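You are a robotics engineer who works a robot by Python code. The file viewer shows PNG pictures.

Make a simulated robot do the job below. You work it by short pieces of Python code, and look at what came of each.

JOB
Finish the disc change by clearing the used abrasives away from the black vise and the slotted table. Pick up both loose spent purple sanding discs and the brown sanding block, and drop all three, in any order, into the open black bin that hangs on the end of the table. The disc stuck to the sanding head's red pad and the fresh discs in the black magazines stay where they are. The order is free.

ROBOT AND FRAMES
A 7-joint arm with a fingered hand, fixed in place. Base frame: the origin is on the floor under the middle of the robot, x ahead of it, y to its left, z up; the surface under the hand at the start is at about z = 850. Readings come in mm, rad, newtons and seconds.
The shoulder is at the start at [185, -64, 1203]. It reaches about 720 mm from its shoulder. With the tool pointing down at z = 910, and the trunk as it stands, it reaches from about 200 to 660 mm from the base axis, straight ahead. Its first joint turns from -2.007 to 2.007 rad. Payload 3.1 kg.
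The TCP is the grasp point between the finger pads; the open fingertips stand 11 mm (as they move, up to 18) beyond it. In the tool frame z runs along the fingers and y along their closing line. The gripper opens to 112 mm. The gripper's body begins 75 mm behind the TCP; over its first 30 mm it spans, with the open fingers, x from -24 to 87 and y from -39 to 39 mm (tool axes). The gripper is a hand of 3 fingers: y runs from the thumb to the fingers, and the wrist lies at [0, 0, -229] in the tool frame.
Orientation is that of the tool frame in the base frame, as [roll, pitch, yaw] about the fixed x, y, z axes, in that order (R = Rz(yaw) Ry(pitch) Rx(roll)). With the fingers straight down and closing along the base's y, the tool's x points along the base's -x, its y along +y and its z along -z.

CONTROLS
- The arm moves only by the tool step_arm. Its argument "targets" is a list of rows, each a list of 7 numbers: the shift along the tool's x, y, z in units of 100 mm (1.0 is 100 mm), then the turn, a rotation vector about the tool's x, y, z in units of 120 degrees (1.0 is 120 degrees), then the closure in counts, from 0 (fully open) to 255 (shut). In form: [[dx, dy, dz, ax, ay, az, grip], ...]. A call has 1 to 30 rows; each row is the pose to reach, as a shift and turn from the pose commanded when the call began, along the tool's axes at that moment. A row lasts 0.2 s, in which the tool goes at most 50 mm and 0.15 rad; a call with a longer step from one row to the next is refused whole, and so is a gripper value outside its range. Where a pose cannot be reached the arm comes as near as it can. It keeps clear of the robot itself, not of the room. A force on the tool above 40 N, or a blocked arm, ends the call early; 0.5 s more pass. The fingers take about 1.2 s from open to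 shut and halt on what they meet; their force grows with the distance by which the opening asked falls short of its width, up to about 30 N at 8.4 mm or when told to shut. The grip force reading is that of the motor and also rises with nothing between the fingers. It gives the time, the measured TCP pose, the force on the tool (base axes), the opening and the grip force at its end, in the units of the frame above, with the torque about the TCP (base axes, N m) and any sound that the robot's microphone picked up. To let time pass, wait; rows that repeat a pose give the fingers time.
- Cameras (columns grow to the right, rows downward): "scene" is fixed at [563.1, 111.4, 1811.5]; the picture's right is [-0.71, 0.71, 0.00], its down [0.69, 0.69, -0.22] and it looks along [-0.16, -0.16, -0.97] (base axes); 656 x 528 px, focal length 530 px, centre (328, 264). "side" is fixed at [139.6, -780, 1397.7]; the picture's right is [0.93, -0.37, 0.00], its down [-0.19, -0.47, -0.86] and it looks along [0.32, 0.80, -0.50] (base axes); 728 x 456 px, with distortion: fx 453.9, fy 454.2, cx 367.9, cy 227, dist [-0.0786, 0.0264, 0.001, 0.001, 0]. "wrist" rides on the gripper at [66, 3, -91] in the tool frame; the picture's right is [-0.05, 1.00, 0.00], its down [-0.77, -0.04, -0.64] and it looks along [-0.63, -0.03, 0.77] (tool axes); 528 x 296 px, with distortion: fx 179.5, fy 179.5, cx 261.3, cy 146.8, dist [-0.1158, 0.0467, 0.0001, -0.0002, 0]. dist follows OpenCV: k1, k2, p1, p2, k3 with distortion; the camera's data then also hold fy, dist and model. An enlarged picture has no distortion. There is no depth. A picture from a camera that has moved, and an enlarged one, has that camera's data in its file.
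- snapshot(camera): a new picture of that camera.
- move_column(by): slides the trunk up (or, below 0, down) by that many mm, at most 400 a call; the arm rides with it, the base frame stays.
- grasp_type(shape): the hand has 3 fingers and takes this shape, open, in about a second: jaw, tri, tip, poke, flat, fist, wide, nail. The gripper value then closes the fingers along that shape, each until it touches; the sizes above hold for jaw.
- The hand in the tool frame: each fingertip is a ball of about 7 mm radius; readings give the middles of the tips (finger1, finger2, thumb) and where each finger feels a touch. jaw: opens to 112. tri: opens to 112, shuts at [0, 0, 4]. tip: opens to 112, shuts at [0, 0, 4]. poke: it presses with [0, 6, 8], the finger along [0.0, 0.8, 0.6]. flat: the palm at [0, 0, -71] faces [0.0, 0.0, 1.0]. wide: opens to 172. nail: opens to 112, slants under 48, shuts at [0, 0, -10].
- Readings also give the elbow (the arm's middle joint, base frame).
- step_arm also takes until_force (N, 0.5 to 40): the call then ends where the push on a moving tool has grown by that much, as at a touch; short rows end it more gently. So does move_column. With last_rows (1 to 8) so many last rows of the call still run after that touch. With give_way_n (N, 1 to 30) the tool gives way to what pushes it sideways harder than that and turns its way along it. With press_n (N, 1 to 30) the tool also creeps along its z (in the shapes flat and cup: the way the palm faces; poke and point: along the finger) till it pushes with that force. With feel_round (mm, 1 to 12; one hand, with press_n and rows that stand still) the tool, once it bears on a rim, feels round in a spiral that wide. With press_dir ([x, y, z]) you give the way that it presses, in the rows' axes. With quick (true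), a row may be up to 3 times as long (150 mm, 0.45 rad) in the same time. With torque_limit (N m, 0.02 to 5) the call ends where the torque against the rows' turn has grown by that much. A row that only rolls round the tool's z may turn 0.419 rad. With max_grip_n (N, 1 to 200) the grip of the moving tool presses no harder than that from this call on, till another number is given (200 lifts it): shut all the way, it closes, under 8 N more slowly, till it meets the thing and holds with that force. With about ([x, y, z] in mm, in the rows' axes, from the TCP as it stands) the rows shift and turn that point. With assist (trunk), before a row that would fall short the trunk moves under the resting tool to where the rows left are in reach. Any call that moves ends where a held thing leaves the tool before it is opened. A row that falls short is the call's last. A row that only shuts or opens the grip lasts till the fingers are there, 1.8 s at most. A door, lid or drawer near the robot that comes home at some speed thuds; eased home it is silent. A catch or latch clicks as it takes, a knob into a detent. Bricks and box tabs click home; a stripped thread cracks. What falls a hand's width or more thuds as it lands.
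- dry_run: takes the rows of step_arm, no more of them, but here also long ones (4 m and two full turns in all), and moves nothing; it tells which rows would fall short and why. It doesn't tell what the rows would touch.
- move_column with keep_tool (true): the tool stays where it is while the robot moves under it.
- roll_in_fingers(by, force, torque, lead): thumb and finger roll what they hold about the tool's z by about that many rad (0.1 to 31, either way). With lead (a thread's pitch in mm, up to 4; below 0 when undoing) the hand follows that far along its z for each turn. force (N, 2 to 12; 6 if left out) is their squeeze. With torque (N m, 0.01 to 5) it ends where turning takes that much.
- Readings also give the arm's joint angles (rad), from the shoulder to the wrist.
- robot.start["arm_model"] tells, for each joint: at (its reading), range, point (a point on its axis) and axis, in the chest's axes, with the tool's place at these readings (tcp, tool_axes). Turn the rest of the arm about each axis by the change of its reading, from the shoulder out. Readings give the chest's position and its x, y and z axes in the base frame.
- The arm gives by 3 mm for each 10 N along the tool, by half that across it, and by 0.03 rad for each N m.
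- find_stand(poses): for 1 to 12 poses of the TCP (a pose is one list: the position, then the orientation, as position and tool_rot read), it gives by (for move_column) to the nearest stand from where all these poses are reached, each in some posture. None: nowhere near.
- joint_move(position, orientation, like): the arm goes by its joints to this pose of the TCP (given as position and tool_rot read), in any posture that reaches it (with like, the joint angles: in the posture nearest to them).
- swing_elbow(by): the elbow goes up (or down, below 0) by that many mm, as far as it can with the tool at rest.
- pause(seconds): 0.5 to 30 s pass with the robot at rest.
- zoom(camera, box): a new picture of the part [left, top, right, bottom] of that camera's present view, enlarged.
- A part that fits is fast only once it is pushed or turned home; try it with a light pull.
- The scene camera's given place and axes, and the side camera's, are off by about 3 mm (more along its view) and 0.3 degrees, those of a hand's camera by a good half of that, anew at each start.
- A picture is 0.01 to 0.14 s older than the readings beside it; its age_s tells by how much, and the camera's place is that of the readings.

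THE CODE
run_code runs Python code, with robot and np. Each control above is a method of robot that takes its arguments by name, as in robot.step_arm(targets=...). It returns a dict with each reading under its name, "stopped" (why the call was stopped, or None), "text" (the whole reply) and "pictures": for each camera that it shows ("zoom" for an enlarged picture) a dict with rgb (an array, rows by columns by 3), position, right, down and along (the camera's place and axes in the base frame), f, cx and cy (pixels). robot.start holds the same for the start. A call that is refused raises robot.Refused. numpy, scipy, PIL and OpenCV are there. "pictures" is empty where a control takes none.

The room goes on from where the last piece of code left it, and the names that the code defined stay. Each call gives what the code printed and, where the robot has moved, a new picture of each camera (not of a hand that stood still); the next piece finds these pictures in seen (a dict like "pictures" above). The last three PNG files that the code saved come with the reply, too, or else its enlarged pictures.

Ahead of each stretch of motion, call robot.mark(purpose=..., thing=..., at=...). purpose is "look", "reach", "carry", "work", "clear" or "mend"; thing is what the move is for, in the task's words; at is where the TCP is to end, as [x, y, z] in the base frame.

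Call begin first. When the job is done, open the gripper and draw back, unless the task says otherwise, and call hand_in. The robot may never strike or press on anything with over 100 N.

Request:
begin()

```text
The code runs in /workdir/runs/start0.
clock: 0.0
position: [501.2, -62.8, 1230.6]
tool_rot: [-3.139, -0.001, 3.141]
contact_force: [0.1, -0.4, 0.5]
ft_torque: [0.01, 0.01, 0.03]
finger_gap: 112.1
gripper_force: 0.1
shape: jaw
fingertips: [[9.6, 62.8, 5.3], [-10.4, 62.3, 5.0], [-0.1, -62.4, 3.8]]
joint angles: [0.473, -0.473, 0.232, 1.419, 0.0, 1.489, -1.571]
elbow: [270.8, -60.6, 1446.2]
trunk travel left (down, up): [-800.0, 190.0]
chest position: [2.2, 0.5, 1224.0]
chest axes: [[1.0, 0.0, -0.0015], [0.0, 1.0, -0.0004], [0.0015, 0.0004, 1.0]]
at 0 s; pictures: scene, wrist, side
```

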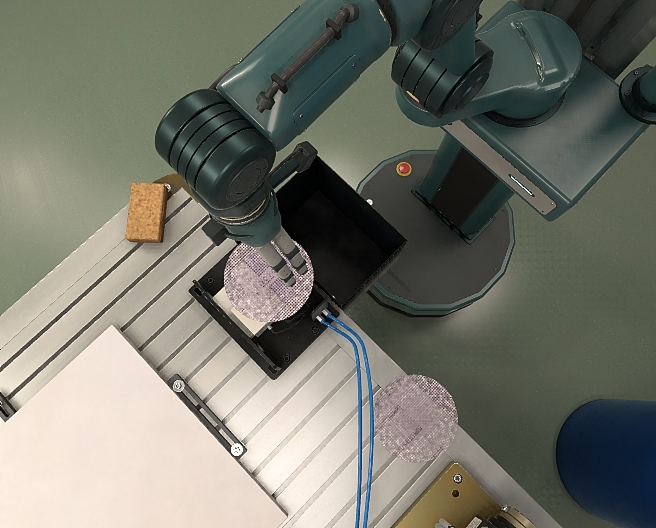

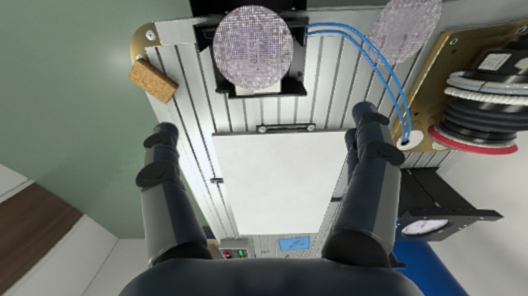

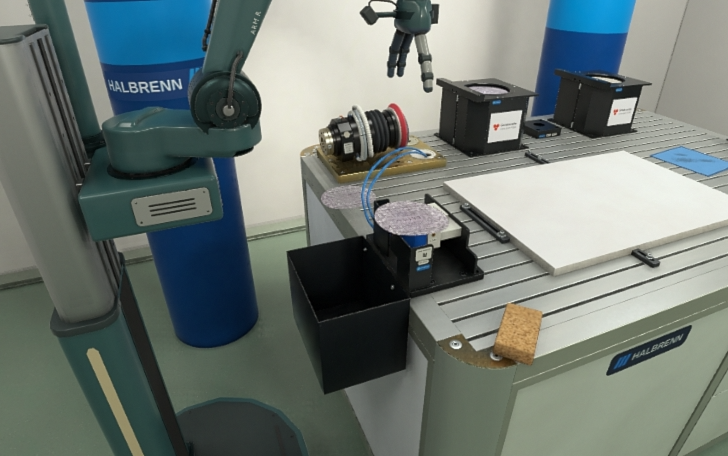

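```python
import numpy as np, cv2
from PIL import Image
print(robot.start.keys())
for k,v in robot.start.items():
    if k not in('pictures','text'): print(k,v)
for c,p in robot.start['pictures'].items():
    print(c,{k:v for k,v in p.items() if k!='rgb'})
z=robot.zoom(camera='side',box=[280,150,500,300])
print(z['text'])
z1=z['pictures']['zoom']
print({k:v for k,v in z1.items() if k!='rgb'},z1['rgb'].shape)
z2=robot.zoom(camera='scene',box=[170,130,420,390])['pictures']['zoom']
z3=robot.zoom(camera='side',box=[440,280,580,380])['pictures']['zoom']
```

```text
dict_keys(['stopped', 'text', 'clock', 'position', 'tool_rot', 'contact_force', 'ft_torque', 'finger_gap', 'gripper_force', 'shape', 'fingertips', 'joint angles', 'elbow', 'trunk travel left (down, up)', 'chest position', 'chest axes', 'pictures', 'arm_model'])
stopped None
clock 0.0
position [501.2, -62.8, 1230.6]
tool_rot [-3.139, -0.001, 3.141]
contact_force [0.1, -0.4, 0.5]
ft_torque [0.01, 0.01, 0.03]
finger_gap 112.1
gripper_force 0.1
shape jaw
fingertips [[9.6, 62.8, 5.3], [-10.4, 62.3, 5.0], [-0.1, -62.4, 3.8]]
joint angles [0.473, -0.473, 0.232, 1.419, 0.0, 1.489, -1.571]
elbow [270.8, -60.6, 1446.2]
trunk travel left (down, up) [-800.0, 190.0]
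chest position [2.2, 0.5, 1224.0]
chest axes [[1.0, 0.0, -0.0015], [0.0, 1.0, -0.0004], [0.0015, 0.0004, 1.0]]
arm_model {'at': [0.47298, -0.47229, 0.23195, 1.41948, -0.0007, 1.48929, -1.57027], 'range': [[-1.95477, 1.95477], [-2.35619, 2.35619], [-0.31416, 2.70526], [0.03491, 2.56563], [-2.86234, 2.86234], [-2.00713, 2.00713], [-3.00197, 3.00197]], 'point': [[58.3, -0.5, -99.8], [182.9, -64.3, -19.6], [182.8, -64.3, 0.4], [269.2, -64.4, 222.0], [344.3, -64.5, 249.6], [498.3, -64.6, 237.3], [498.4, -64.6, 167.3]], 'axis': [[0.0015, 0.0004, -1.0], [0.0015, 0.0004, -1.0], [0.0008, 1.0, 0.0004], [0.0008, 1.0, 0.0004], [0.9969, -0.0008, -0.079], [0.0007, 1.0, -0.0003], [0.0023, -0.0003, -1.0]], 'slides': [False, False, False, False, False, False, False], 'tcp': [498.8, -64.7, 8.6], 'tool_axes': [[-1.0, 0.0012, -0.0023], [0.0012, 1.0, -0.0003], [0.0023, -0.0003, -1.0]]}
scene {'position': array([ 563.1,  111.4, 1811.5]), 'right': array([-0.7071,  0.7072,  0.    ]), 'down': array([ 0.6892,  0.6892, -0.2236]), 'along': array([-0.1581, -0.1581, -0.9747]), 'f': 530.2, 'cx': 328.0, 'cy': 264.0, 'age_s': 0.133}
wrist {'position': array([ 436. ,  -61.3, 1321.4]), 'right': array([ 0.0469,  0.9989, -0.0012]), 'down': array([ 0.7723, -0.0354,  0.6342]), 'along': array([ 0.6334, -0.0307, -0.7732]), 'f': 179.5, 'cx': 261.3, 'cy': 146.8, 'fy': 179.5, 'dist': array([-1.158e-01,  4.670e-02,  1.000e-04, -2.000e-04,  0.000e+00]), 'model': 'radial', 'age_s': 0.13}
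side {'position': array([ 139.6, -780. , 1397.7]), 'right': array([ 0.9281, -0.3723,  0.    ]), 'down': array([-0.1876, -0.4675, -0.8638]), 'along': array([ 0.3216,  0.8017, -0.5038]), 'f': 453.9, 'cx': 367.9, 'cy': 227.0, 'fy': 454.2, 'dist': array([-0.0786,  0.0264,  0.001 ,  0.001 ,  0.    ]), 'model': 'radial', 'age_s': 0.109}
3.00 times; it has an f, cx and cy of its own
{'position': array([ 139.6, -780. , 1397.7]), 'right': array([ 0.9281, -0.3723,  0.    ]), 'down': array([-0.1876, -0.4675, -0.8638]), 'along': array([ 0.3216,  0.8017, -0.5038]), 'f': 1362.0, 'cx': 296.8, 'cy': 232.9, 'age_s': 0.109} (453, 728, 3)
at 0 s; pictures: 002_zoom.png, 003_zoom.png, 004_zoom.png
```

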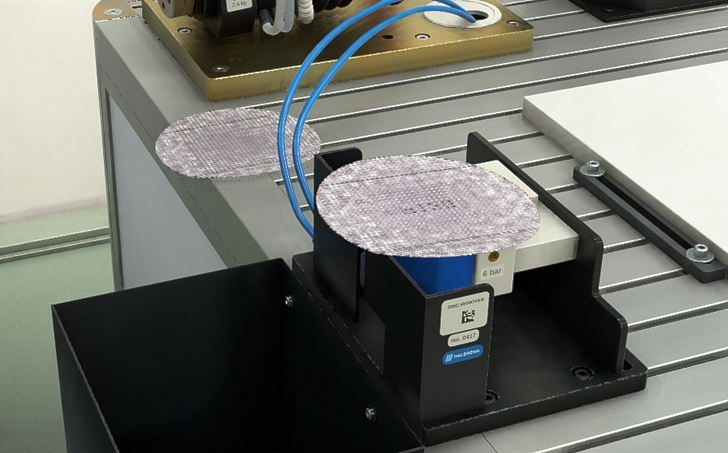

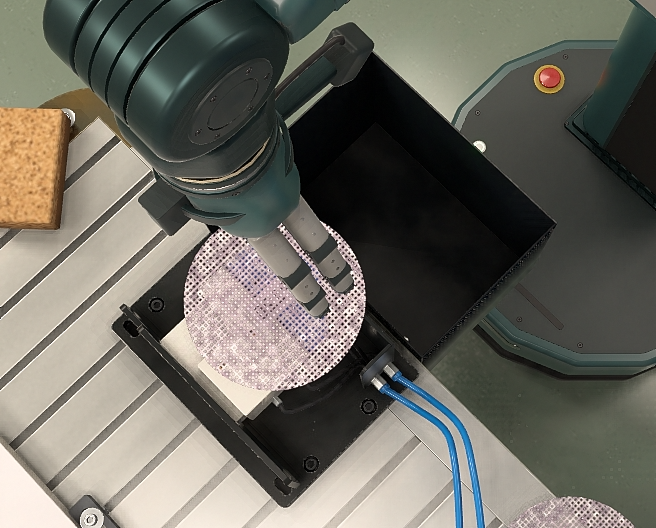

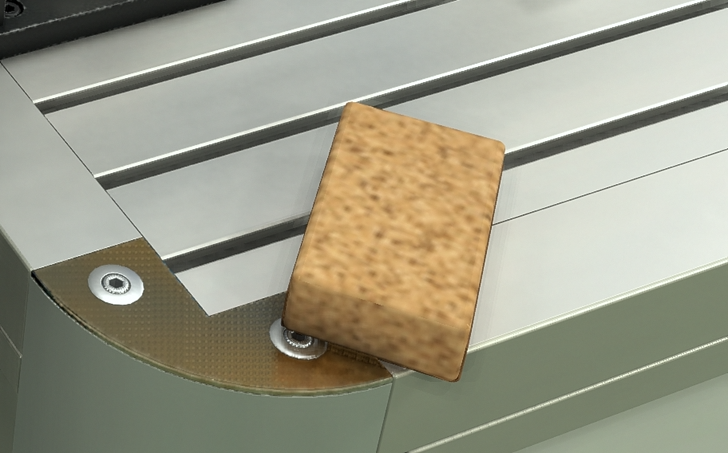

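```python
def ray(p,u,v):
    f=p['f']; fy=p.get('fy',f)
    x=(u-p['cx'])/f; y=(v-p['cy'])/fy
    if 'dist' in p and p['dist'] is not None:
        K=np.array([[f,0,p['cx']],[0,fy,p['cy']],[0,0,1.]])
        x,y=cv2.undistortPointsIter(np.array([[[u,v]]],float),K,np.array(p['dist']),None,None,(3,100,1e-9))[0,0]
    d=np.array(p['right'])*x+np.array(p['down'])*y+np.array(p['along'])
    return np.array(p['position'],float),d/np.linalg.norm(d)
def onz(p,u,v,z):
    o,d=ray(p,u,v); return o+d*(z-o[2])/d[2]
def tri(*obs):
    A=np.zeros((3,3));b=np.zeros(3);rs=[]
    for p,u,v in obs:
        o,d=ray(p,u,v);M=np.eye(3)-np.outer(d,d);A+=M;b+=M@o;rs.append((o,M))
    X=np.linalg.solve(A,b)
    return X,[round(float(np.linalg.norm(M@(X-o))),1) for o,M in rs]
def proj(p,X):
    X=np.atleast_2d(np.array(X,float))-p['position']
    c=np.stack([X@p['right'],X@p['down'],X@p['along']],1)
    f=p['f']; fy=p.get('fy',f)
    K=np.array([[f,0,p['cx']],[0,fy,p['cy']],[0,0,1.]])
    d=np.array(p['dist']) if 'dist' in p else np.zeros(5)
    return cv2.projectPoints(c,np.zeros(3),np.zeros(3),K,d)[0][:,0]
np.set_printoptions(precision=1,suppress=True)
def Z(cam,box): return robot.zoom(camera=cam,box=box)['pictures']['zoom']
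zb_side=z3
zb_scene=Z('scene',[100,160,210,260])
zd_scene=Z('scene',[350,355,490,480])
zd_side=Z('side',[300,165,420,235])
```

```text
at 0 s; pictures: 005_zoom.png, 006_zoom.png, 007_zoom.png
```

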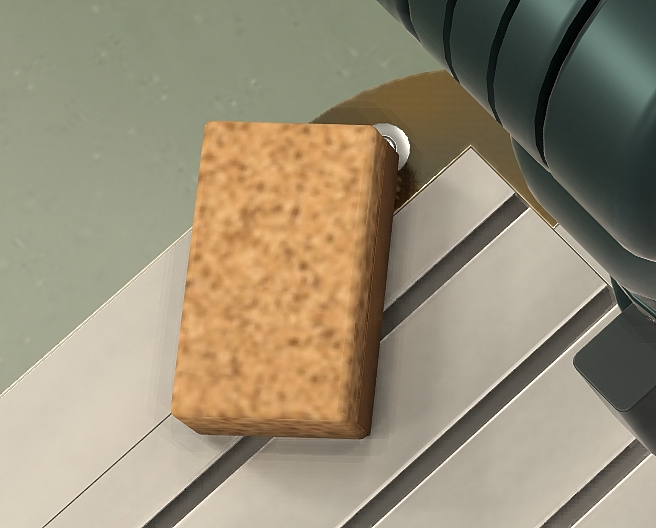

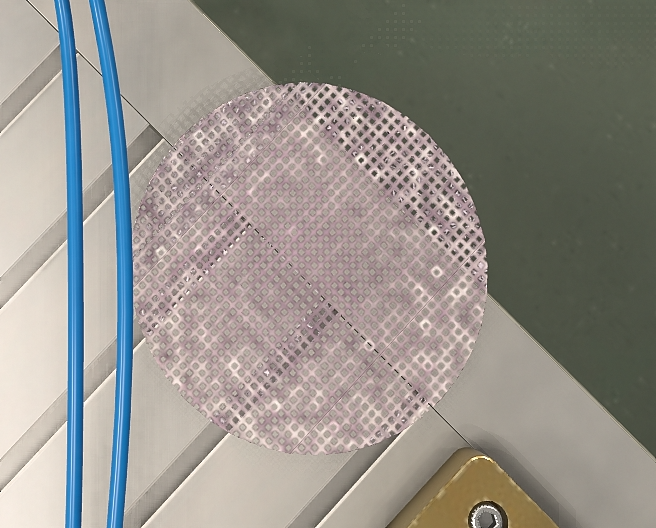

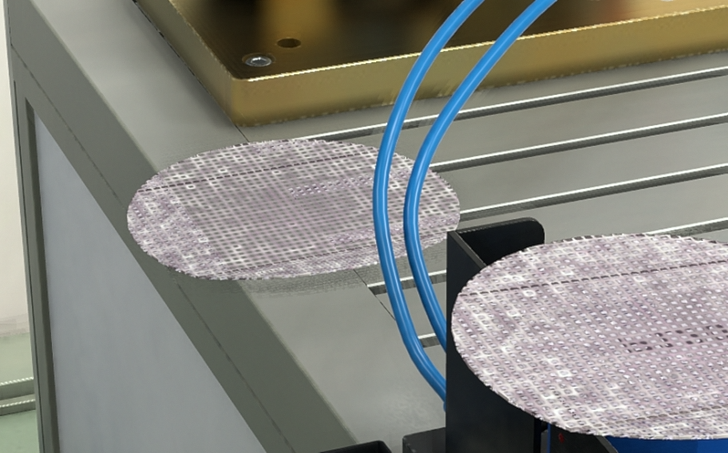

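```python
S=robot.start['pictures']
blk=[]
for n,a,b in [('A',(206,122),(475,325)),('B',(378,125),(292,280)),('C',(352,422),(349,101)),('D',(171,414),(506,142))]:
    X,e=tri((zb_scene,*a),(zb_side,*b)); print(n,X,e); blk.append(X)
blk=np.array(blk); print(blk.mean(0), np.linalg.norm(blk-np.roll(blk,1,0),axis=1))
print('table inner corner',tri((zb_scene,471,146),(zb_side,208,315)))
print('screw',tri((zb_scene,387,147),(zb_side,298,338)))
print('Cbottom scene', onz(zb_scene,368,437,850), 'A bottom', onz(zb_side,458,381,850))
print('edge',[onz(zd_scene,u,v,850) for u,v in [(190,0),(272,80),(490,297),(655,458)]])
print('side edge',[onz(zb_scene,u,v,850) for u,v in [(0,396),(190,229)]])
# bin
print('bin corner left far',tri((S['scene'],406,241),(S['side'],287,251)))
print('bin corner right far',tri((S['scene'],306,142),(S['side'],319,322)))
print('bin corner left table',tri((z2,424,362),(z1,283,259)))
zv_side=Z('side',[360,185,490,300])
zbin=Z('side',[270,220,450,400])
zv_scene=Z('scene',[185,225,345,385])
```

```text
A [ 563.9 -410.3  880.5] [3.1, 3.1]
B [ 520.8 -366.8  878. ] [2.1, 2.1]
C [ 600.2 -291.7  877.5] [3.5, 3.5]
D [ 641.4 -336.8  879.1] [2.3, 2.3]
[ 581.6 -351.4  878.8] [106.8  61.3 109.3  61.1]
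table inner corner (array([ 500.7, -349.7,  852.1]), [1.8, 1.8])
screw (array([ 523.4, -371.5,  852.5]), [2.8, 2.8])
Cbottom scene [ 597.9 -293.2  850. ] A bottom [ 568.7 -408.9  850. ]
edge [array([450.2, 148.7, 850. ]), array([449.9, 196. , 850. ]), array([450.4, 319.3, 850. ]), array([449.8, 408.5, 850. ])]
side edge [array([ 680.8, -397.5,  850. ]), array([ 592.1, -397.7,  850. ])]
bin corner left far (array([278.9,  29.4, 870.6]), [0.5, 0.5])
bin corner right far (array([ 275.3, -232.5,  892.5]), [1.9, 1.9])
bin corner left table (array([451.8,  32.9, 867.5]), [2.6, 2.6])
at 0 s; pictures: 008_zoom.png, 009_zoom.png, 010_zoom.png
```

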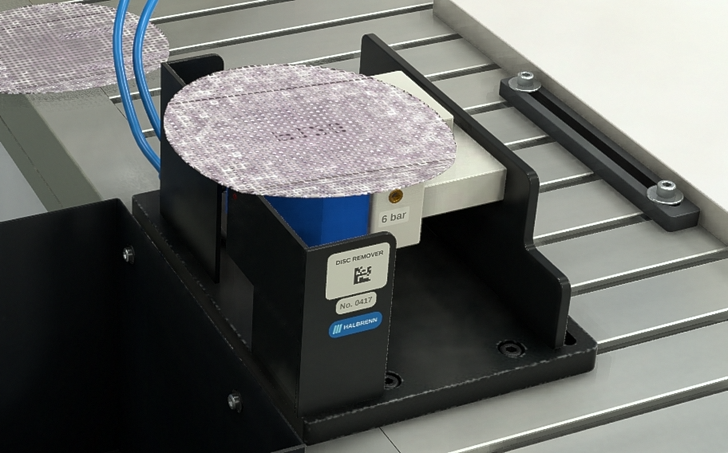

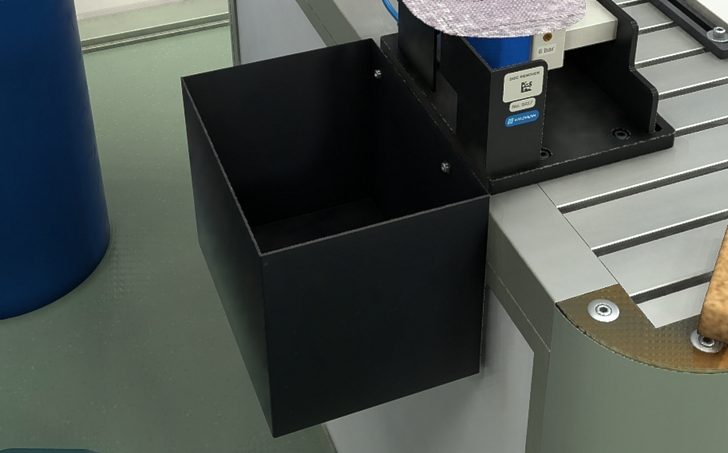

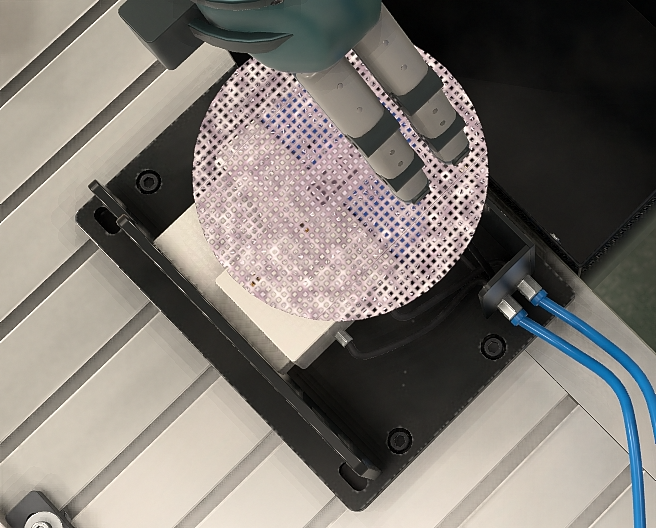

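```python
zv2_side=Z('side',[362,185,462,248])
zd2_side=Z('side',[312,175,388,222])
zv2_scene=Z('scene',[212,228,328,332])
```

```text
at 0 s; pictures: 011_zoom.png, 012_zoom.png, 013_zoom.png
```

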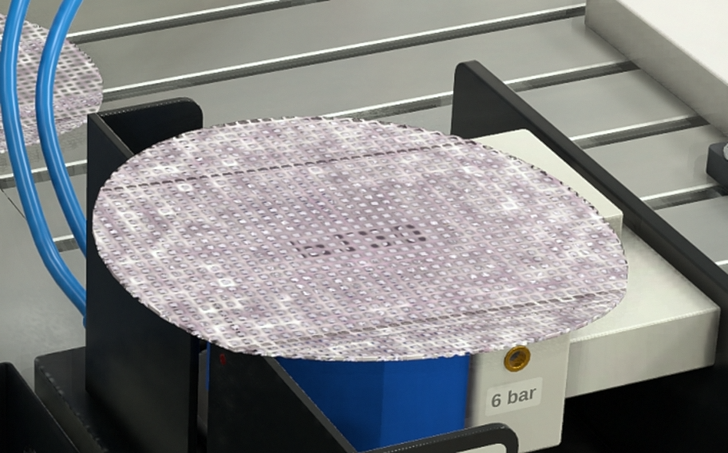

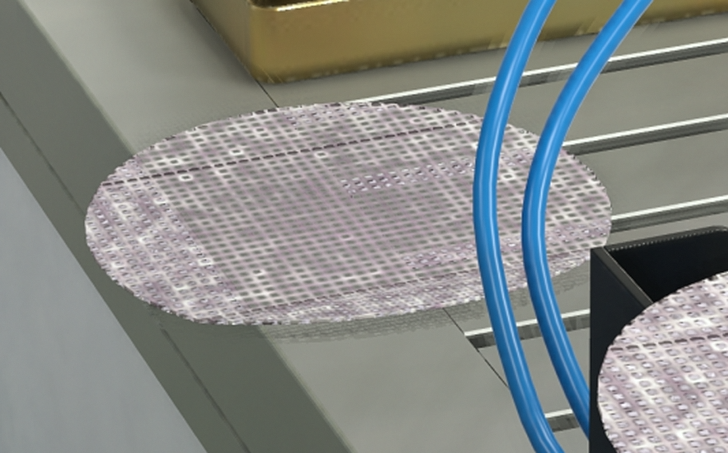

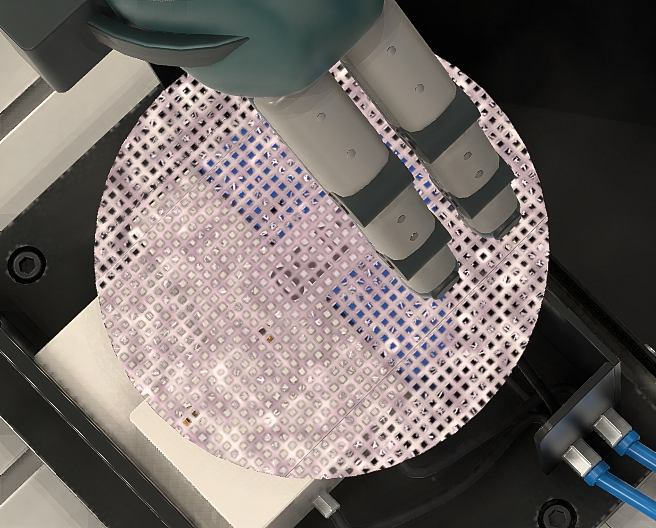

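```python
zw1=Z('wrist',[180,0,330,110])
zw2=Z('wrist',[340,0,470,90])
zw3=Z('wrist',[110,10,220,115])
```

```text
at 0 s; pictures: 014_zoom.png, 015_zoom.png, 016_zoom.png
```

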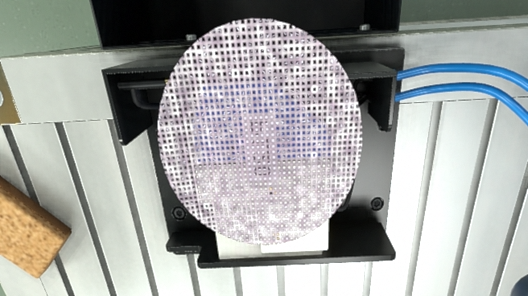

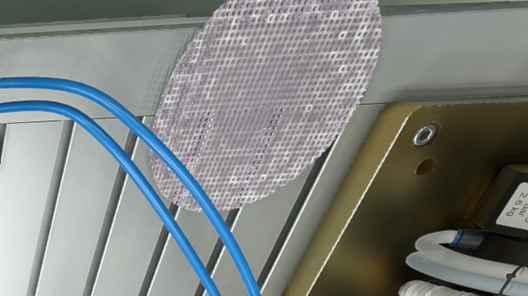

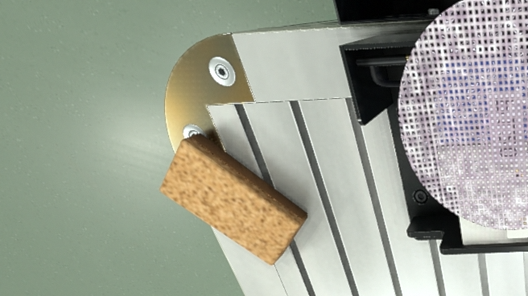

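```python
from scipy import ndimage as ndi
from scipy.optimize import least_squares
def outline(p,seed,thr=6,close=9):
    im=p['rgb'].astype(float)
    im=cv2.GaussianBlur(im,(0,0),1.0)
    m=((im[...,0]+im[...,2])/2-im[...,1]>thr)&(im[...,0]>90)&(im[...,0]>im[...,2]-12)
    m=cv2.morphologyEx(m.astype(np.uint8),cv2.MORPH_CLOSE,cv2.getStructuringElement(cv2.MORPH_ELLIPSE,(close,close)))
    m=ndi.binary_fill_holes(m)
    m=cv2.morphologyEx(m.astype(np.uint8),cv2.MORPH_OPEN,np.ones((5,5),np.uint8))
    l,n=ndi.label(m); k=l[seed[1],seed[0]]
    c=cv2.findContours((l==k).astype(np.uint8),cv2.RETR_EXTERNAL,cv2.CHAIN_APPROX_NONE)[0][0]
    return cv2.convexHull(c)[:,0]
items=[(zd_scene,(310,270),1),(zd2_side,(300,220),1),(zw2,(290,80),1),(zv2_scene,(250,350),1),(zv2_side,(350,200),1),(zw1,(260,190),1)]
outs=[];ims=[]
for p,s,t in items:
    h=outline(p,s,t); outs.append(h)
    im=p['rgb'].copy()
    for q in h: cv2.circle(im,tuple(int(x) for x in q),2,(255,0,0),-1)
    c=np.zeros((528,728,3),np.uint8); c[:im.shape[0],:im.shape[1]]=im; ims.append(c)
Image.fromarray(np.vstack([np.hstack(ims[:3]),np.hstack(ims[3:])])).save('o.png')
```

```text
at 0 s; pictures: none, as the robot has not moved
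```

View /workdir/runs/start0/o.png

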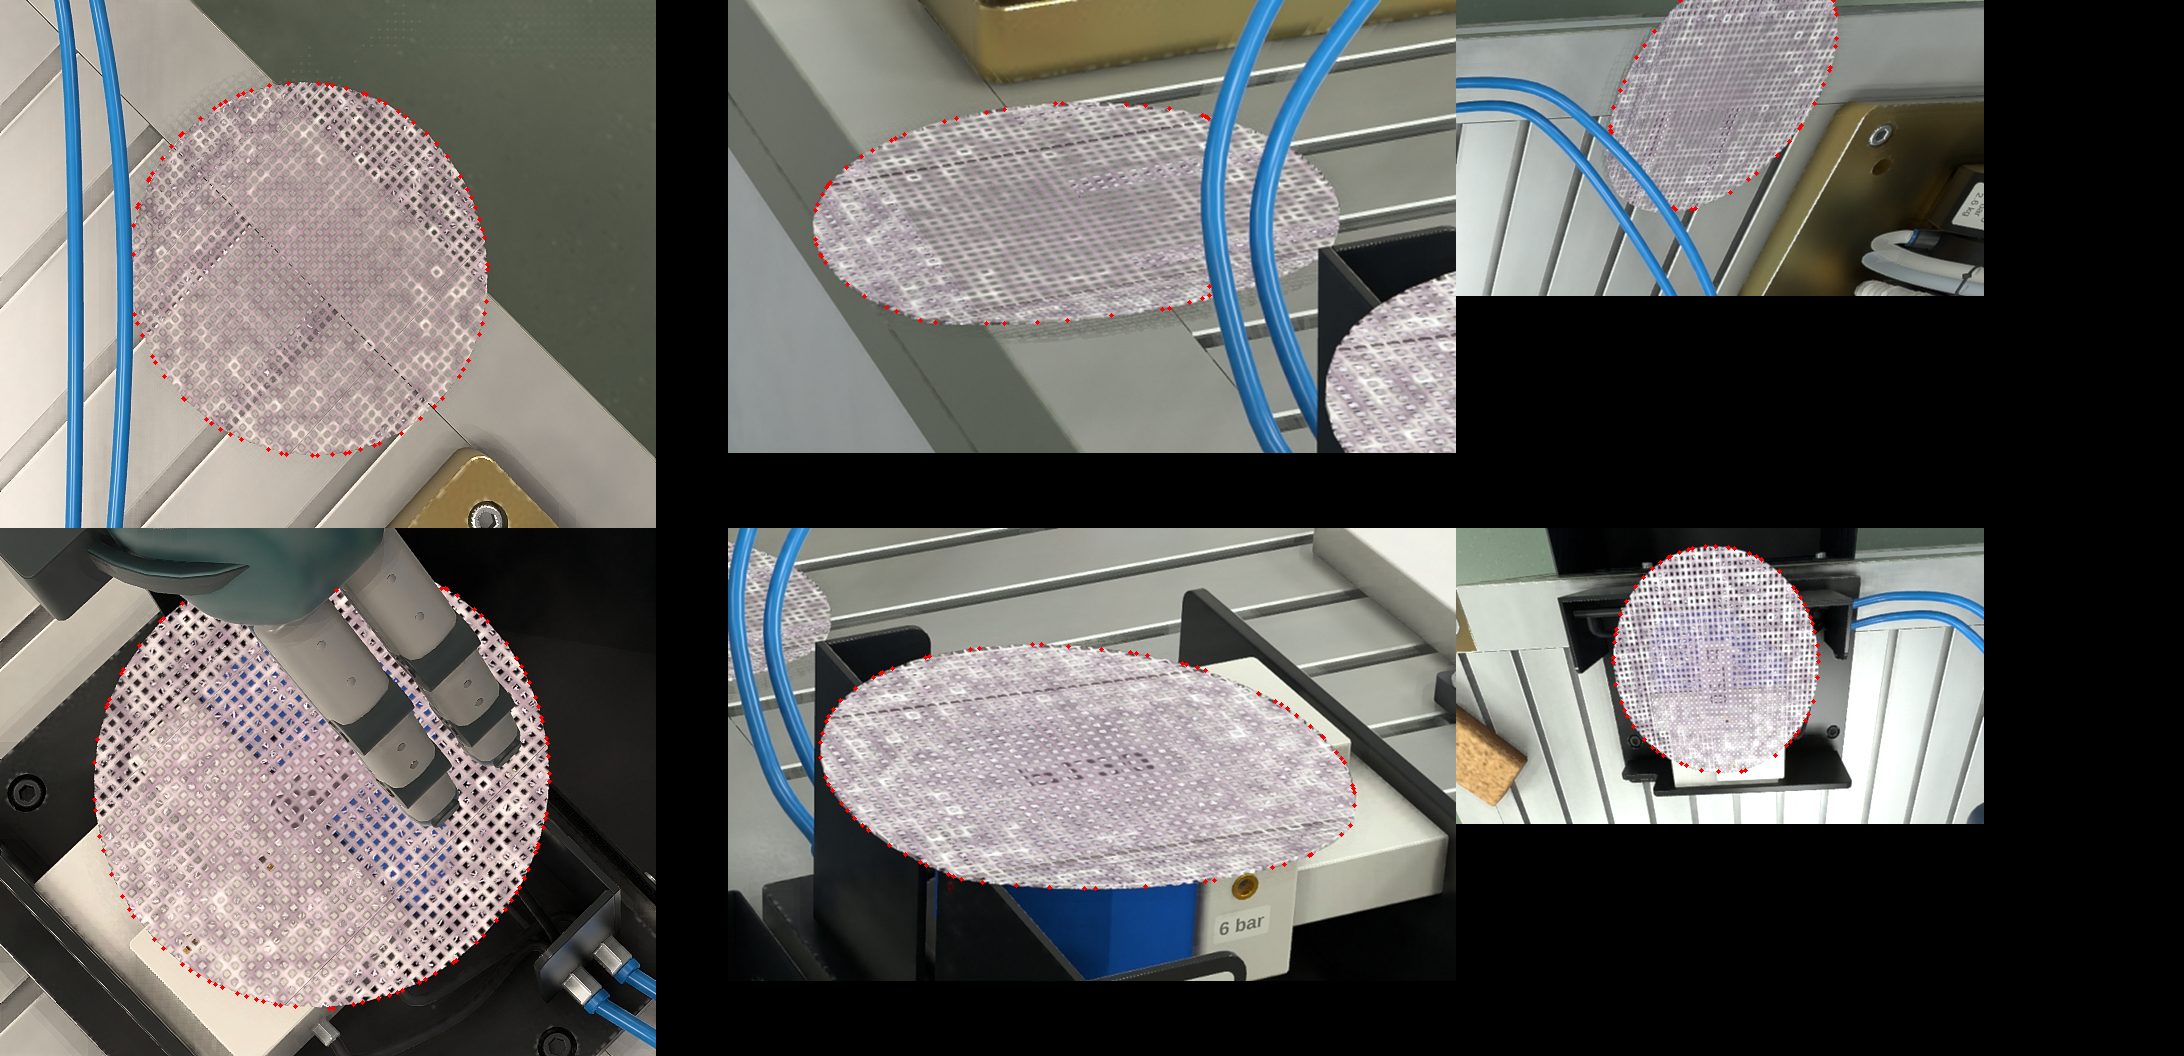

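```python
from scipy.spatial.transform import Rotation as Rot
from scipy.spatial import cKDTree
def model(q,n=1440):
    cx,cy,cz,R,yaw,rx,ry,a1,a2=q[:9]
    t=np.linspace(0,2*np.pi,n,endpoint=False); x=R*np.cos(t); y=R*np.sin(t); w=42
    z=np.zeros(n); 
    m=y>w; z[m]=(y[m]-w)*np.sin(a1); y[m]=w+(y[m]-w)*np.cos(a1)
    m=y<-w; z[m]=(-y[m]-w)*np.sin(a2); y[m]=-w-(-y[m]-w)*np.cos(a2)
    return Rot.from_euler('xyz',[rx,ry,yaw]).apply(np.stack([x,y,z],1))+[cx,cy,cz]
def fit(ps,os_,q0):
    def res(q):
        P=model(q); r=[]
        for i,(p,o) in enumerate(zip(ps,os_)):
            uv=proj(p,P)+q[9+2*i:11+2*i]*p['f']/np.linalg.norm(P.mean(0)-p['position'])
            d,_=cKDTree(uv).query(o); r+=list(d*np.linalg.norm(P.mean(0)-p['position'])/p['f'])
        return np.r_[np.array(r),q[9:]/4,q[4]*3]
    s=least_squares(res,np.r_[q0,np.zeros(2*len(ps))],loss='soft_l1',f_scale=0.5,x_scale=[1,1,1,1,.02,.02,.02,.05,.05]+[1]*2*len(ps),diff_step=None)
    return s.x,np.sqrt(np.mean(s.fun**2))
o2=outs[2][outs[2][:,1]>3]
o3=outs[3]; 
qt,e=fit([zd_scene,zd2_side,zw2],[outs[0],outs[1],o2],[495,255,852,75,0,0,0,.2,.2]); print(np.round(qt,3).tolist(),e)
qv,e=fit([zv2_scene,zv2_side,zw1],[outs[3],outs[4],outs[5]],[510,-75,960,75,0,0,0,.1,.1]); print(np.round(qv,3).tolist(),e)
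for q in (qt,qv):
    print(model(q,12))
```

```text
[492.43, 257.727, 854.256, 73.958, -0.001, 0.011, -0.0, -0.016, 0.232, -2.353, 0.995, 6.423, 2.018, 1.451, -4.525] 0.6463092161389978
[505.859, -79.773, 964.291, 73.801, 0.005, 0.042, 0.062, -0.031, 0.233, -2.396, 3.218, 6.87, 4.125, -0.154, -1.623] 0.8158446817119066
[[566.4 257.6 854.3]
 [556.5 294.6 854.7]
 [529.5 321.7 854.6]
 [492.5 331.7 854.6]
 [455.5 321.8 854.6]
 [428.4 294.8 854.6]
 [418.5 257.8 854.2]
 [428.3 220.8 853.8]
 [455.4 194.3 858.6]
 [492.3 184.5 860.8]
 [529.3 194.2 858.6]
 [556.4 220.7 853.9]]
[[ 579.5  -79.4  959.7]
 [ 569.6  -42.6  961.9]
 [ 542.5  -15.7  964. ]
 [ 505.6   -6.   966.4]
 [ 468.8  -16.1  968.6]
 [ 442.   -43.2  969.8]
 [ 432.2  -80.2  968.9]
 [ 442.2 -117.   966.7]
 [ 469.5 -143.4  969. ]
 [ 506.5 -153.   968.6]
 [ 543.2 -143.1  964.4]
 [ 569.7 -116.3  958.8]]
at 0 s; pictures: none, as the robot has not moved
```

```python
zf_side=Z('side',[370,20,460,100])
zc_scene=Z('scene',[160,365,265,470])
zc_wrist=Z('wrist',[245,105,330,150])
```

```text
at 0 s; pictures: 017_zoom.png, 018_zoom.png, 019_zoom.png
```

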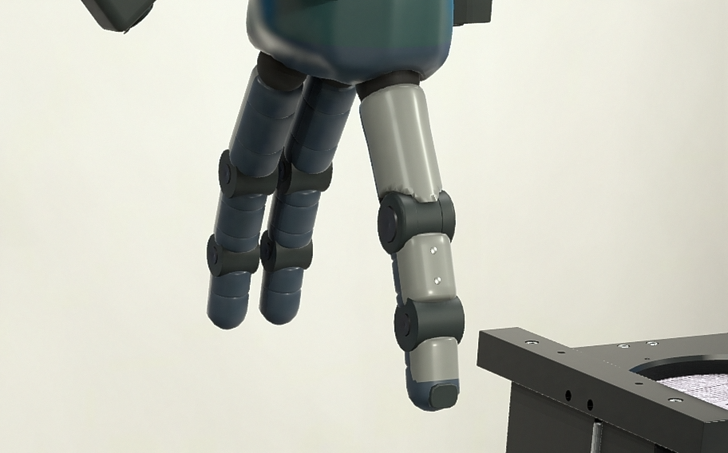

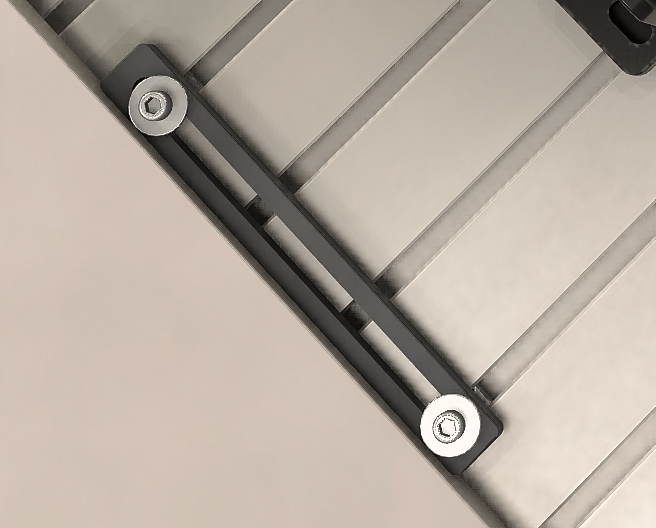

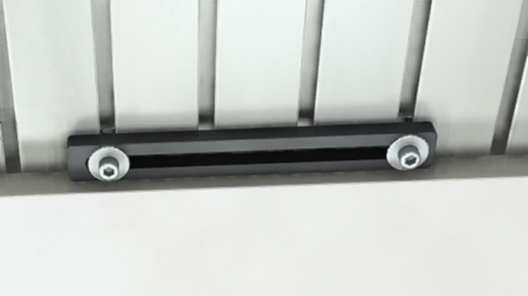

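```python
R0=Rot.from_euler('xyz',robot.start['tool_rot']).as_matrix(); P0=np.array(robot.start['position'])
tips=np.array(robot.start['fingertips'])@R0.T+P0
print(tips); print(proj(zf_side,tips)); print(proj(zv2_scene,tips)); print(proj(S['wrist'],tips))
def cname(p):
    return min(S,key=lambda c:np.linalg.norm(S[c]['position']-p['position']))
def corr(p,d):
    q=dict(p); R=Rot.from_rotvec(d[3:])
    q['position']=p['position']+d[:3]
    for k in('right','down','along'): q[k]=R.apply(p[k])
    return q
feat={
'inner':[(zb_scene,471,146),(zb_side,208,315),(zw3,206,104)],
'screw1':[(zb_side,116,283),(zw3,221,71)],
'screw2':[(zb_scene,387,147),(zb_side,298,337),(zw3,194,133)],
'gold':[(zd_scene,487,520),(zd_side,257,60),(zw2,425,135)],
'vs1':[(zv_scene,148,181),(zv_side,512,348),(zw1,179,213)],
'vs2':[(zv_scene,399,440),(zw1,377,204)],
'cl1':[(zc_scene,152,106),(zv_side,665,186),(zc_wrist,108,170)],
'cl2':[(zc_scene,448,428),(zv_side,525,75),(zc_wrist,409,158)],
'plate':[(zb_scene,556,226),(zb_side,141,238),(zw3,254,101)],
'wallL':[(zv2_side,88,114),(zw1,396,73)],
'wallR':[(zv_side,306,249),(zw1,104,69)],
}
known=[(tips[0],zf_side,227,309),(tips[1],zf_side,279,305),(tips[2],zf_side,432,387)]
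names=list(feat); X0=np.array([tri(*feat[n])[0] for n in names])
for n in names: print(n,tri(*feat[n]))
cams=['scene','side','wrist']
def res(x):
    D={c:x[6*i:6*i+6]*[1,1,1,.001,.001,.001] for i,c in enumerate(cams)}; X=x[18:].reshape(-1,3); r=[]
    for n,Xi in zip(names,X):
        for p,u,v in feat[n]:
            q=corr(p,D[cname(p)]); r+=list((proj(q,Xi)[0]-[u,v])*np.linalg.norm(Xi-q['position'])/p['f']/0.7)
    for Xi,p,u,v in known:
        q=corr(p,D[cname(p)]); r+=list((proj(q,Xi)[0]-[u,v])*np.linalg.norm(Xi-q['position'])/p['f']/1.5)
    for i,c in enumerate(cams):
        s=0.6 if c=='wrist' else 1
        r+=list(x[6*i:6*i+3]/(3*s))+list(x[6*i+3:6*i+6]/(4*s))
    r+=[(X[0,2]-850)/2,(X[8,2]-X[0,2])/.5,(X[6,2]-X[7,2])/.5,(X[4,2]-X[5,2])/.5]
    return np.array(r)
s=least_squares(res,np.r_[np.zeros(18),X0.ravel()],loss='soft_l1')
print(s.x[:18].reshape(3,6)); print(dict(zip(names,s.x[18:].reshape(-1,3)))); print(s.fun)
D={c:s.x[6*i:6*i+6]*[1,1,1,.001,.001,.001] for i,c in enumerate(cams)}
```

```text
[[ 491.6   -0.  1225.1]
 [ 511.6   -0.5 1225.4]
 [ 501.3 -125.2 1227. ]]
[[211.7 305.8]
 [266.7 300.6]
 [415.3 379.5]]
[[ 495.8  205.5]
 [ 429.7  265.9]
 [  83.2 -144.4]]
[[363.7 114.4]
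 [354.5 140.1]
 [170.3 136. ]]
inner (array([ 498.4, -349.8,  851.8]), [1.2, 4.0, 4.5])
screw1 (array([ 474.1, -324.8,  854.1]), [4.0, 4.0])
screw2 (array([ 520.8, -371.6,  852.5]), [1.6, 5.2, 4.9])
gold (array([516.7, 368.5, 876.7]), [0.3, 4.0, 4.1])
vs1 (array([ 581.7, -172.9,  865.2]), [0.5, 4.2, 4.0])
vs2 (array([580.5,  27.6, 861.5]), [1.7, 1.7])
cl1 (array([748.4, -73. , 867.3]), [0.2, 3.2, 3.2])
cl2 (array([748.2,  76.7, 867.7]), [0.5, 4.0, 3.6])
plate (array([ 497.4, -305.7,  851.6]), [1.5, 3.7, 3.7])
wallL (array([467.1,  12.6, 962. ]), [3.5, 3.5])
wallR (array([ 456.4, -182. ,  961.1]), [4.1, 4.1])
[[-0.6  0.7  1.4 -0.2  1.8  0.2]
 [-4.2  0.7  1.2  1.9  3.5 -0.1]
 [ 1.5 -0.1 -0.2 -0.  -1.8  1.2]]
{'inner': array([ 496.7, -348.4,  852.3]), 'screw1': array([ 473.1, -322.7,  853.9]), 'screw2': array([ 518.8, -370. ,  853.2]), 'gold': array([514.5, 369.3, 877.9]), 'vs1': array([ 579.7, -171.5,  866.8]), 'vs2': array([579.6,  27.5, 866.9]), 'cl1': array([745.6, -71.9, 869.4]), 'cl2': array([745.5,  77.3, 869.5]), 'plate': array([ 495.8, -304.4,  852.4]), 'wallL': array([465.7,  13.8, 962.7]), 'wallR': array([ 455. , -180.1,  961.6])}
[ 0.7  0.1  0.1  0.2 -0.2  0.3  0.3 -0.1  0.1 -0.2 -0.3 -0.4 -2.4  0.3
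  0.1  0.8  0.2 -0.1 -0.1 -0.1 -0.1  0.1 -0.   0.4 -0.4 -0.2 -0.7  0.1
  0.   0.6 -0.4 -0.3  0.5 -0.2  0.7 -0.4  0.  -0.1 -0.4 -0.1 -0.4  0.7
  0.5  0.4 -0.7 -0.2  0.5 -0.1  0.6 -0.9  0.8  0.   0.2 -0.4 -0.5  0.1
 -0.1  0.3 -0.3  0.1  0.4 -0.2 -0.2 -0.9 -0.2  0.2  0.5 -0.1  0.4  0.
 -1.4  0.2  0.4  0.5  0.9 -0.   0.8 -0.  -0.1 -0.  -0.8  0.5  1.2  0.1
 -0.2 -0.2]
at 0 s; pictures: none, as the robot has not moved
```

```python
CP={c:S[c]['position'].copy() for c in S}
def C(p):
    for c in('scene','side'):
        if np.linalg.norm(p['position']-CP[c])<1: return corr(p,D[c])
    return corr(p,D['wrist']) if np.linalg.norm(p['position']-CP['wrist'])<1 else p
def T(*o): return tri(*[(C(p),u,v) for p,u,v in o])
qt,e=fit([C(zd_scene),C(zd2_side),C(zw2)],[outs[0],outs[1],o2],[495,255,852,75,0,0,0,.2,.2]); print(np.round(qt,3).tolist(),e)
qv,e=fit([C(zv2_scene),C(zv2_side),C(zw1)],[outs[3],outs[4],outs[5]],[510,-75,960,75,0,0,0,.1,.1]); print(np.round(qv,3).tolist(),e)
for q in (qt,qv): print(model(q,12))
blk=[]
for n,a,b,c in [('A',(206,122),(475,325),(160,189)),('B',(378,125),(292,280),(187,141)),('C',(352,422),(349,101),(307,222)),('D',(171,414),(506,142),(274,266))]:
    X,e=T((zb_scene,*a),(zb_side,*b)); print(n,X,e,T((zb_scene,*a),(zb_side,*b),(zw3,*c))); blk.append(X)
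blk=np.array(blk); print(blk.mean(0))
print('edge',[onz(C(zd_scene),u,v,852) for u,v in [(190,0),(272,80),(490,297),(655,458)]])
print('bin',T((z2,556,225),(zbin,181,77)),T((z2,424,362),(zbin,374,39)))
for u,v in [(181,77),(374,39),(489,195),(261,255)]: print(onz(C(zbin),u,v,866))
print('bin bottom',T((z2,379,123),(zbin,273,437)))
print('wall L front',T((zv_side,161,61),(zw1,396,73)),'wallR',T((zv_side,306,249),(zw1,104,69)), T((zv_side,390,235),(zw1,122,143)))
print('chest corner',T((S['scene'],551,219),(S['side'],82,198)))
print(proj(C(S['side']),[[58,0,1124],[183,-64,1224],[150,100,1100],[150,-100,1100]]))
zr=Z('side',[0,20,300,330])
zr2=Z('scene',[340,0,656,330])
```

```text
[492.853, 258.508, 851.822, 74.196, -0.009, 0.009, 0.001, -0.012, 0.229, 0.014, -1.094, -0.121, -1.091, 1.246, -1.333] 0.6647355713395469
[507.488, -79.313, 962.546, 73.991, -0.011, 0.041, 0.063, -0.031, 0.233, -0.049, 0.059, -0.123, 2.452, -0.714, -0.482] 0.8109604885249082
[[567.  257.8 851.7]
 [557.4 295.  852.1]
 [530.5 322.4 852.1]
 [493.5 332.7 852.1]
 [456.3 323.1 852.2]
 [428.9 296.2 852.2]
 [418.7 259.2 851.9]
 [428.3 222.  851.6]
 [455.2 195.1 856.4]
 [492.2 185.1 858.5]
 [529.4 194.5 856.3]
 [556.8 220.8 851.4]]
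[[ 581.3  -80.1  957.9]
 [ 571.9  -43.1  960. ]
 [ 545.3  -15.7  962.1]
 [ 508.4   -5.4  964.5]
 [ 471.4  -14.9  966.8]
 [ 444.   -41.6  968. ]
 [ 433.6  -78.5  967.2]
 [ 443.  -115.6  965.1]
 [ 470.  -142.5  967.4]
 [ 506.9 -152.7  967. ]
 [ 543.8 -143.4  962.7]
 [ 570.9 -117.   957. ]]
A [ 560.2 -409.1  880.6] [1.1, 1.1] (array([ 559.6, -408.8,  879.7]), [0.3, 2.1, 1.8])
B [ 516.9 -365.7  878.4] [0.1, 0.1] (array([ 518.3, -364.7,  877.3]), [2.0, 0.4, 2.2])
C [ 596.4 -290.5  877.8] [1.5, 1.5] (array([ 597.1, -288.3,  875.4]), [2.8, 2.7, 3.5])
D [ 637.7 -335.6  879.2] [0.3, 0.3] (array([ 638.5, -334.6,  878.2]), [1.4, 0.5, 1.5])
[ 577.8 -350.2  879. ]
edge [array([448. , 149.2, 852. ]), array([447.7, 196.4, 852. ]), array([448.1, 319.7, 852. ]), array([447.5, 408.8, 852. ])]
bin (array([273.2,  31.7, 872.2]), [0.9, 0.9]) (array([448.2,  34. , 868.8]), [1.1, 1.1])
[274.  42. 866.]
[450.8  37.6 866. ]
[ 448.5 -200.5  866. ]
[ 274.2 -199.4  866. ]
bin bottom (array([ 271. , -203.6,  686.9]), [0.5, 0.5])
wall L front (array([465.3,  13.7, 963.8]), [0.5, 0.5]) wallR (array([ 455.1, -180.1,  961.6]), [0.3, 0.3]) (array([ 498.7, -180.7,  959.1]), [0.4, 0.4])
chest corner (array([-17.2, 186. , 953.7]), [101.8, 101.8])
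[[150.8 160.4]
 [221.8 100.8]
 [205.3 146.8]
 [215.1 187.9]]
at 0 s; pictures: 020_zoom.png, 021_zoom.png
```

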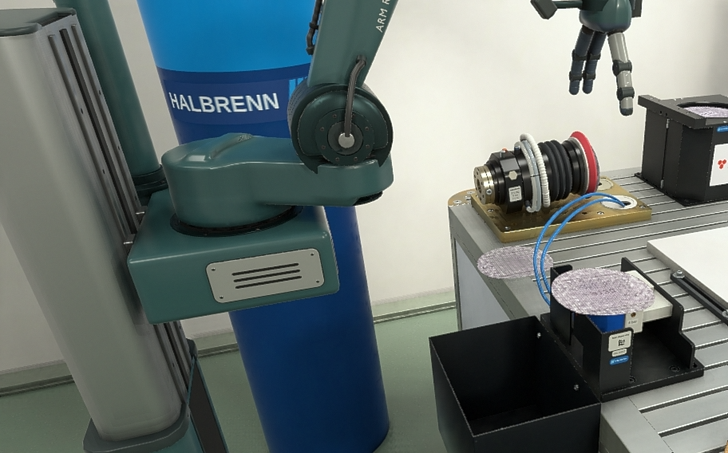

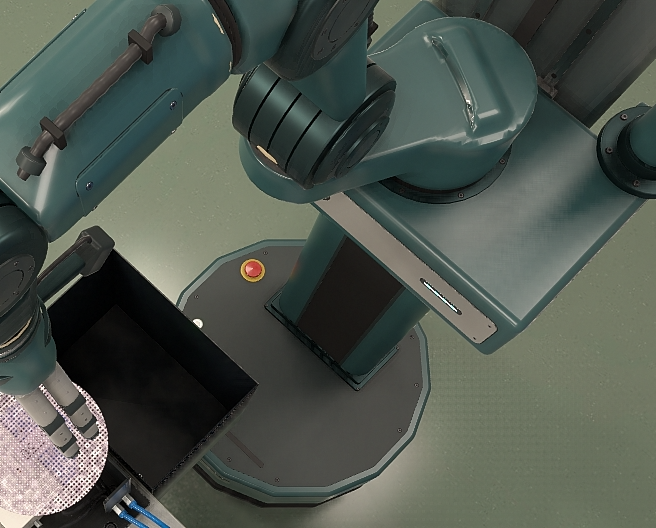

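```python
def gam(p,g=0.45,name='g.png',pts=None):
    im=(255*(p['rgb']/255.)**g).astype(np.uint8)
    if pts is not None:
        for q in proj(C(p),pts): cv2.circle(im,(int(round(q[0])),int(round(q[1]))),2,(255,0,0),-1)
    Image.fromarray(im).save(name)
zv3=Z('side',[360,200,450,300]); gam(zv3,name='g1.png')
zw4=Z('wrist',[195,0,315,70]); gam(zw4,0.6,name='g2.png')
zv4=Z('scene',[260,230,360,340]); gam(zv4,0.5,name='g3.png')
```

```text
at 0 s; pictures: g1.png, g2.png, g3.png
```

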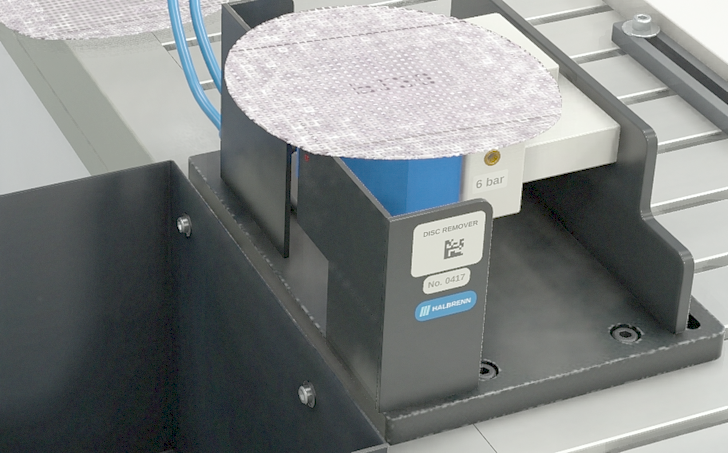

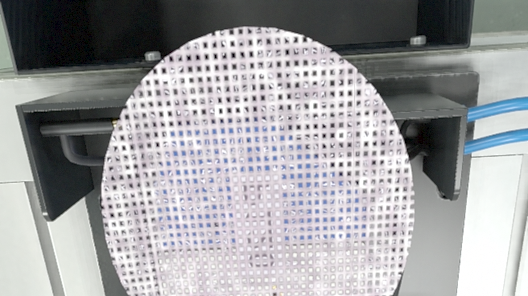

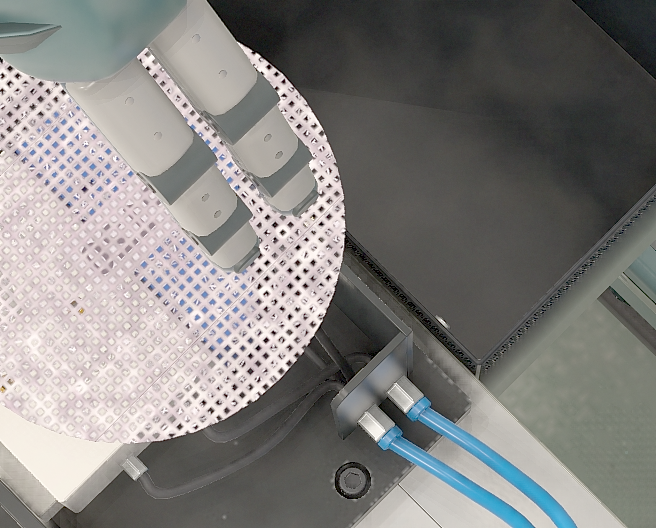

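```python
def onx(p,u,v,x):
    o,d=ray(C(p),u,v); return o+d*(x-o[0])/d[0]
print('right wall end',onx(zv3,299,160,455),onx(zv3,297,215,455),onx(zv3,328,265,455),onx(zv3,326,335,455), 'top',onx(zv3,326,158,455),onx(zv3,386,218,455))
print('left wall end',onx(zv3,287,147,465),onx(zv3,285,257,465),onx(zv3,221,5,465),onx(zv3,220,175,465))
print([onz(C(zw4),u,v,962) for u,v in [(17,108),(130,100),(400,108),(467,107),(48,221),(455,198)]])
print('blue',[onz(C(zw4),u,v,955) for u,v in [(170,130),(280,125),(370,150),(160,240),(380,240)]])
print('hose', T((z2,455,440),(zd_side,390,300)))
AM=robot.start['arm_model']; q0=np.array(AM['at']); AX=np.array(AM['axis']); AX/=np.linalg.norm(AX,axis=1)[:,None]; PT=np.array(AM['point']); RG=np.array(AM['range'])
def fk(q,cz=1224.):
    R=np.eye(3);t=np.zeros(3);pts=[]
    for i in range(7):
        pts.append(R@PT[i]+t)
        Ri=Rot.from_rotvec(AX[i]*(q[i]-q0[i])).as_matrix()
        t=R@(PT[i]-Ri@PT[i])+t; R=R@Ri
    off=np.array([2.2,.5,cz])
    return R@np.array(AM['tcp'])+t+off, R@np.array(AM['tool_axes']).T, np.array(pts)+off
def ik(P,Rm,qi,cz=1224.,q1=None,w=1.0):
    def r(q):
        p,R,_=fk(q,cz)
        return np.r_[p-P,300*Rot.from_matrix(R@Rm.T).as_rotvec(),w*(q-qi),0 if q1 is None else 100*(q[0]-q1)]
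    s=least_squares(r,np.clip(qi,RG[:,0]+1e-3,RG[:,1]-1e-3),bounds=(RG[:,0],RG[:,1]))
    return s.x,np.linalg.norm(s.fun[:6])
def pose(yaw,pitch):
    # tool z heading yaw (deg), pitched down by pitch (deg); two fingers on top / outward
    z=np.array([np.cos(np.radians(pitch)),0,-np.sin(np.radians(pitch))]); x=np.array([0,1.,0]); y=np.cross(z,x)
    return Rot.from_euler('z',yaw,degrees=True).as_matrix()@np.stack([x,y,z],1)
np.set_printoptions(precision=2,suppress=True,linewidth=160)
print(pose(0,0),pose(0,90))
def rpy(R): return Rot.from_matrix(R).as_euler('xyz').tolist()
for nm,P,R in [('block',[578,-350,866],pose(-46.5,90)),('bin',[362,-83,860],pose(0,90)),('vise',[440,-79,967],pose(0,0)),('vise15',[440,-79,967],pose(0,15)),('viseS',[507,-138,966],pose(90,0)),('tab',[428,258,853],pose(0,0)),('tab15',[428,258,853],pose(0,15))]:
    print(nm,robot.find_stand(poses=[list(P)+rpy(R)])['text'])
```

```text
right wall end [455.  -97.  941.7] [455.  -96.4 913.3] [ 455.  -128.6  907.3] [ 455. -129.  871.] top [ 455.  -123.3  957.5] [ 455.  -178.6  961. ]
left wall end [465.  -62.7 926.9] [465.  -63.1 868. ] [465.   14.7 961.7] [465.   15.5 867.5]
[array([ 456.1, -181.2,  962. ]), array([ 455.5, -131.5,  962. ]), array([463.7, -14.8, 962. ]), array([464.7,  14.2, 962. ]), array([ 500.1, -179.7,  962. ]), array([499.2,  12.9, 962. ])]
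blue [array([ 467.6, -117. ,  955. ]), array([468. , -67.4, 955. ]), array([479.3, -26.7, 955. ]), array([ 512.1, -129.1,  955. ]), array([517. , -20.6, 955. ])]
hose (array([478. , 101.8, 889.1]), [0.5, 0.5])
[[0. 0. 1.]
 [1. 0. 0.]
 [0. 1. 0.]] [[ 0.  1.  0.]
 [ 1.  0.  0.]
 [ 0.  0. -1.]]
block by: None
bin by: 0.0
vise by: 0.0
vise15 by: 0.0
viseS by: None
tab by: -200.0
tab15 by: -100.0
at 0 s; pictures: scene, wrist, side
```

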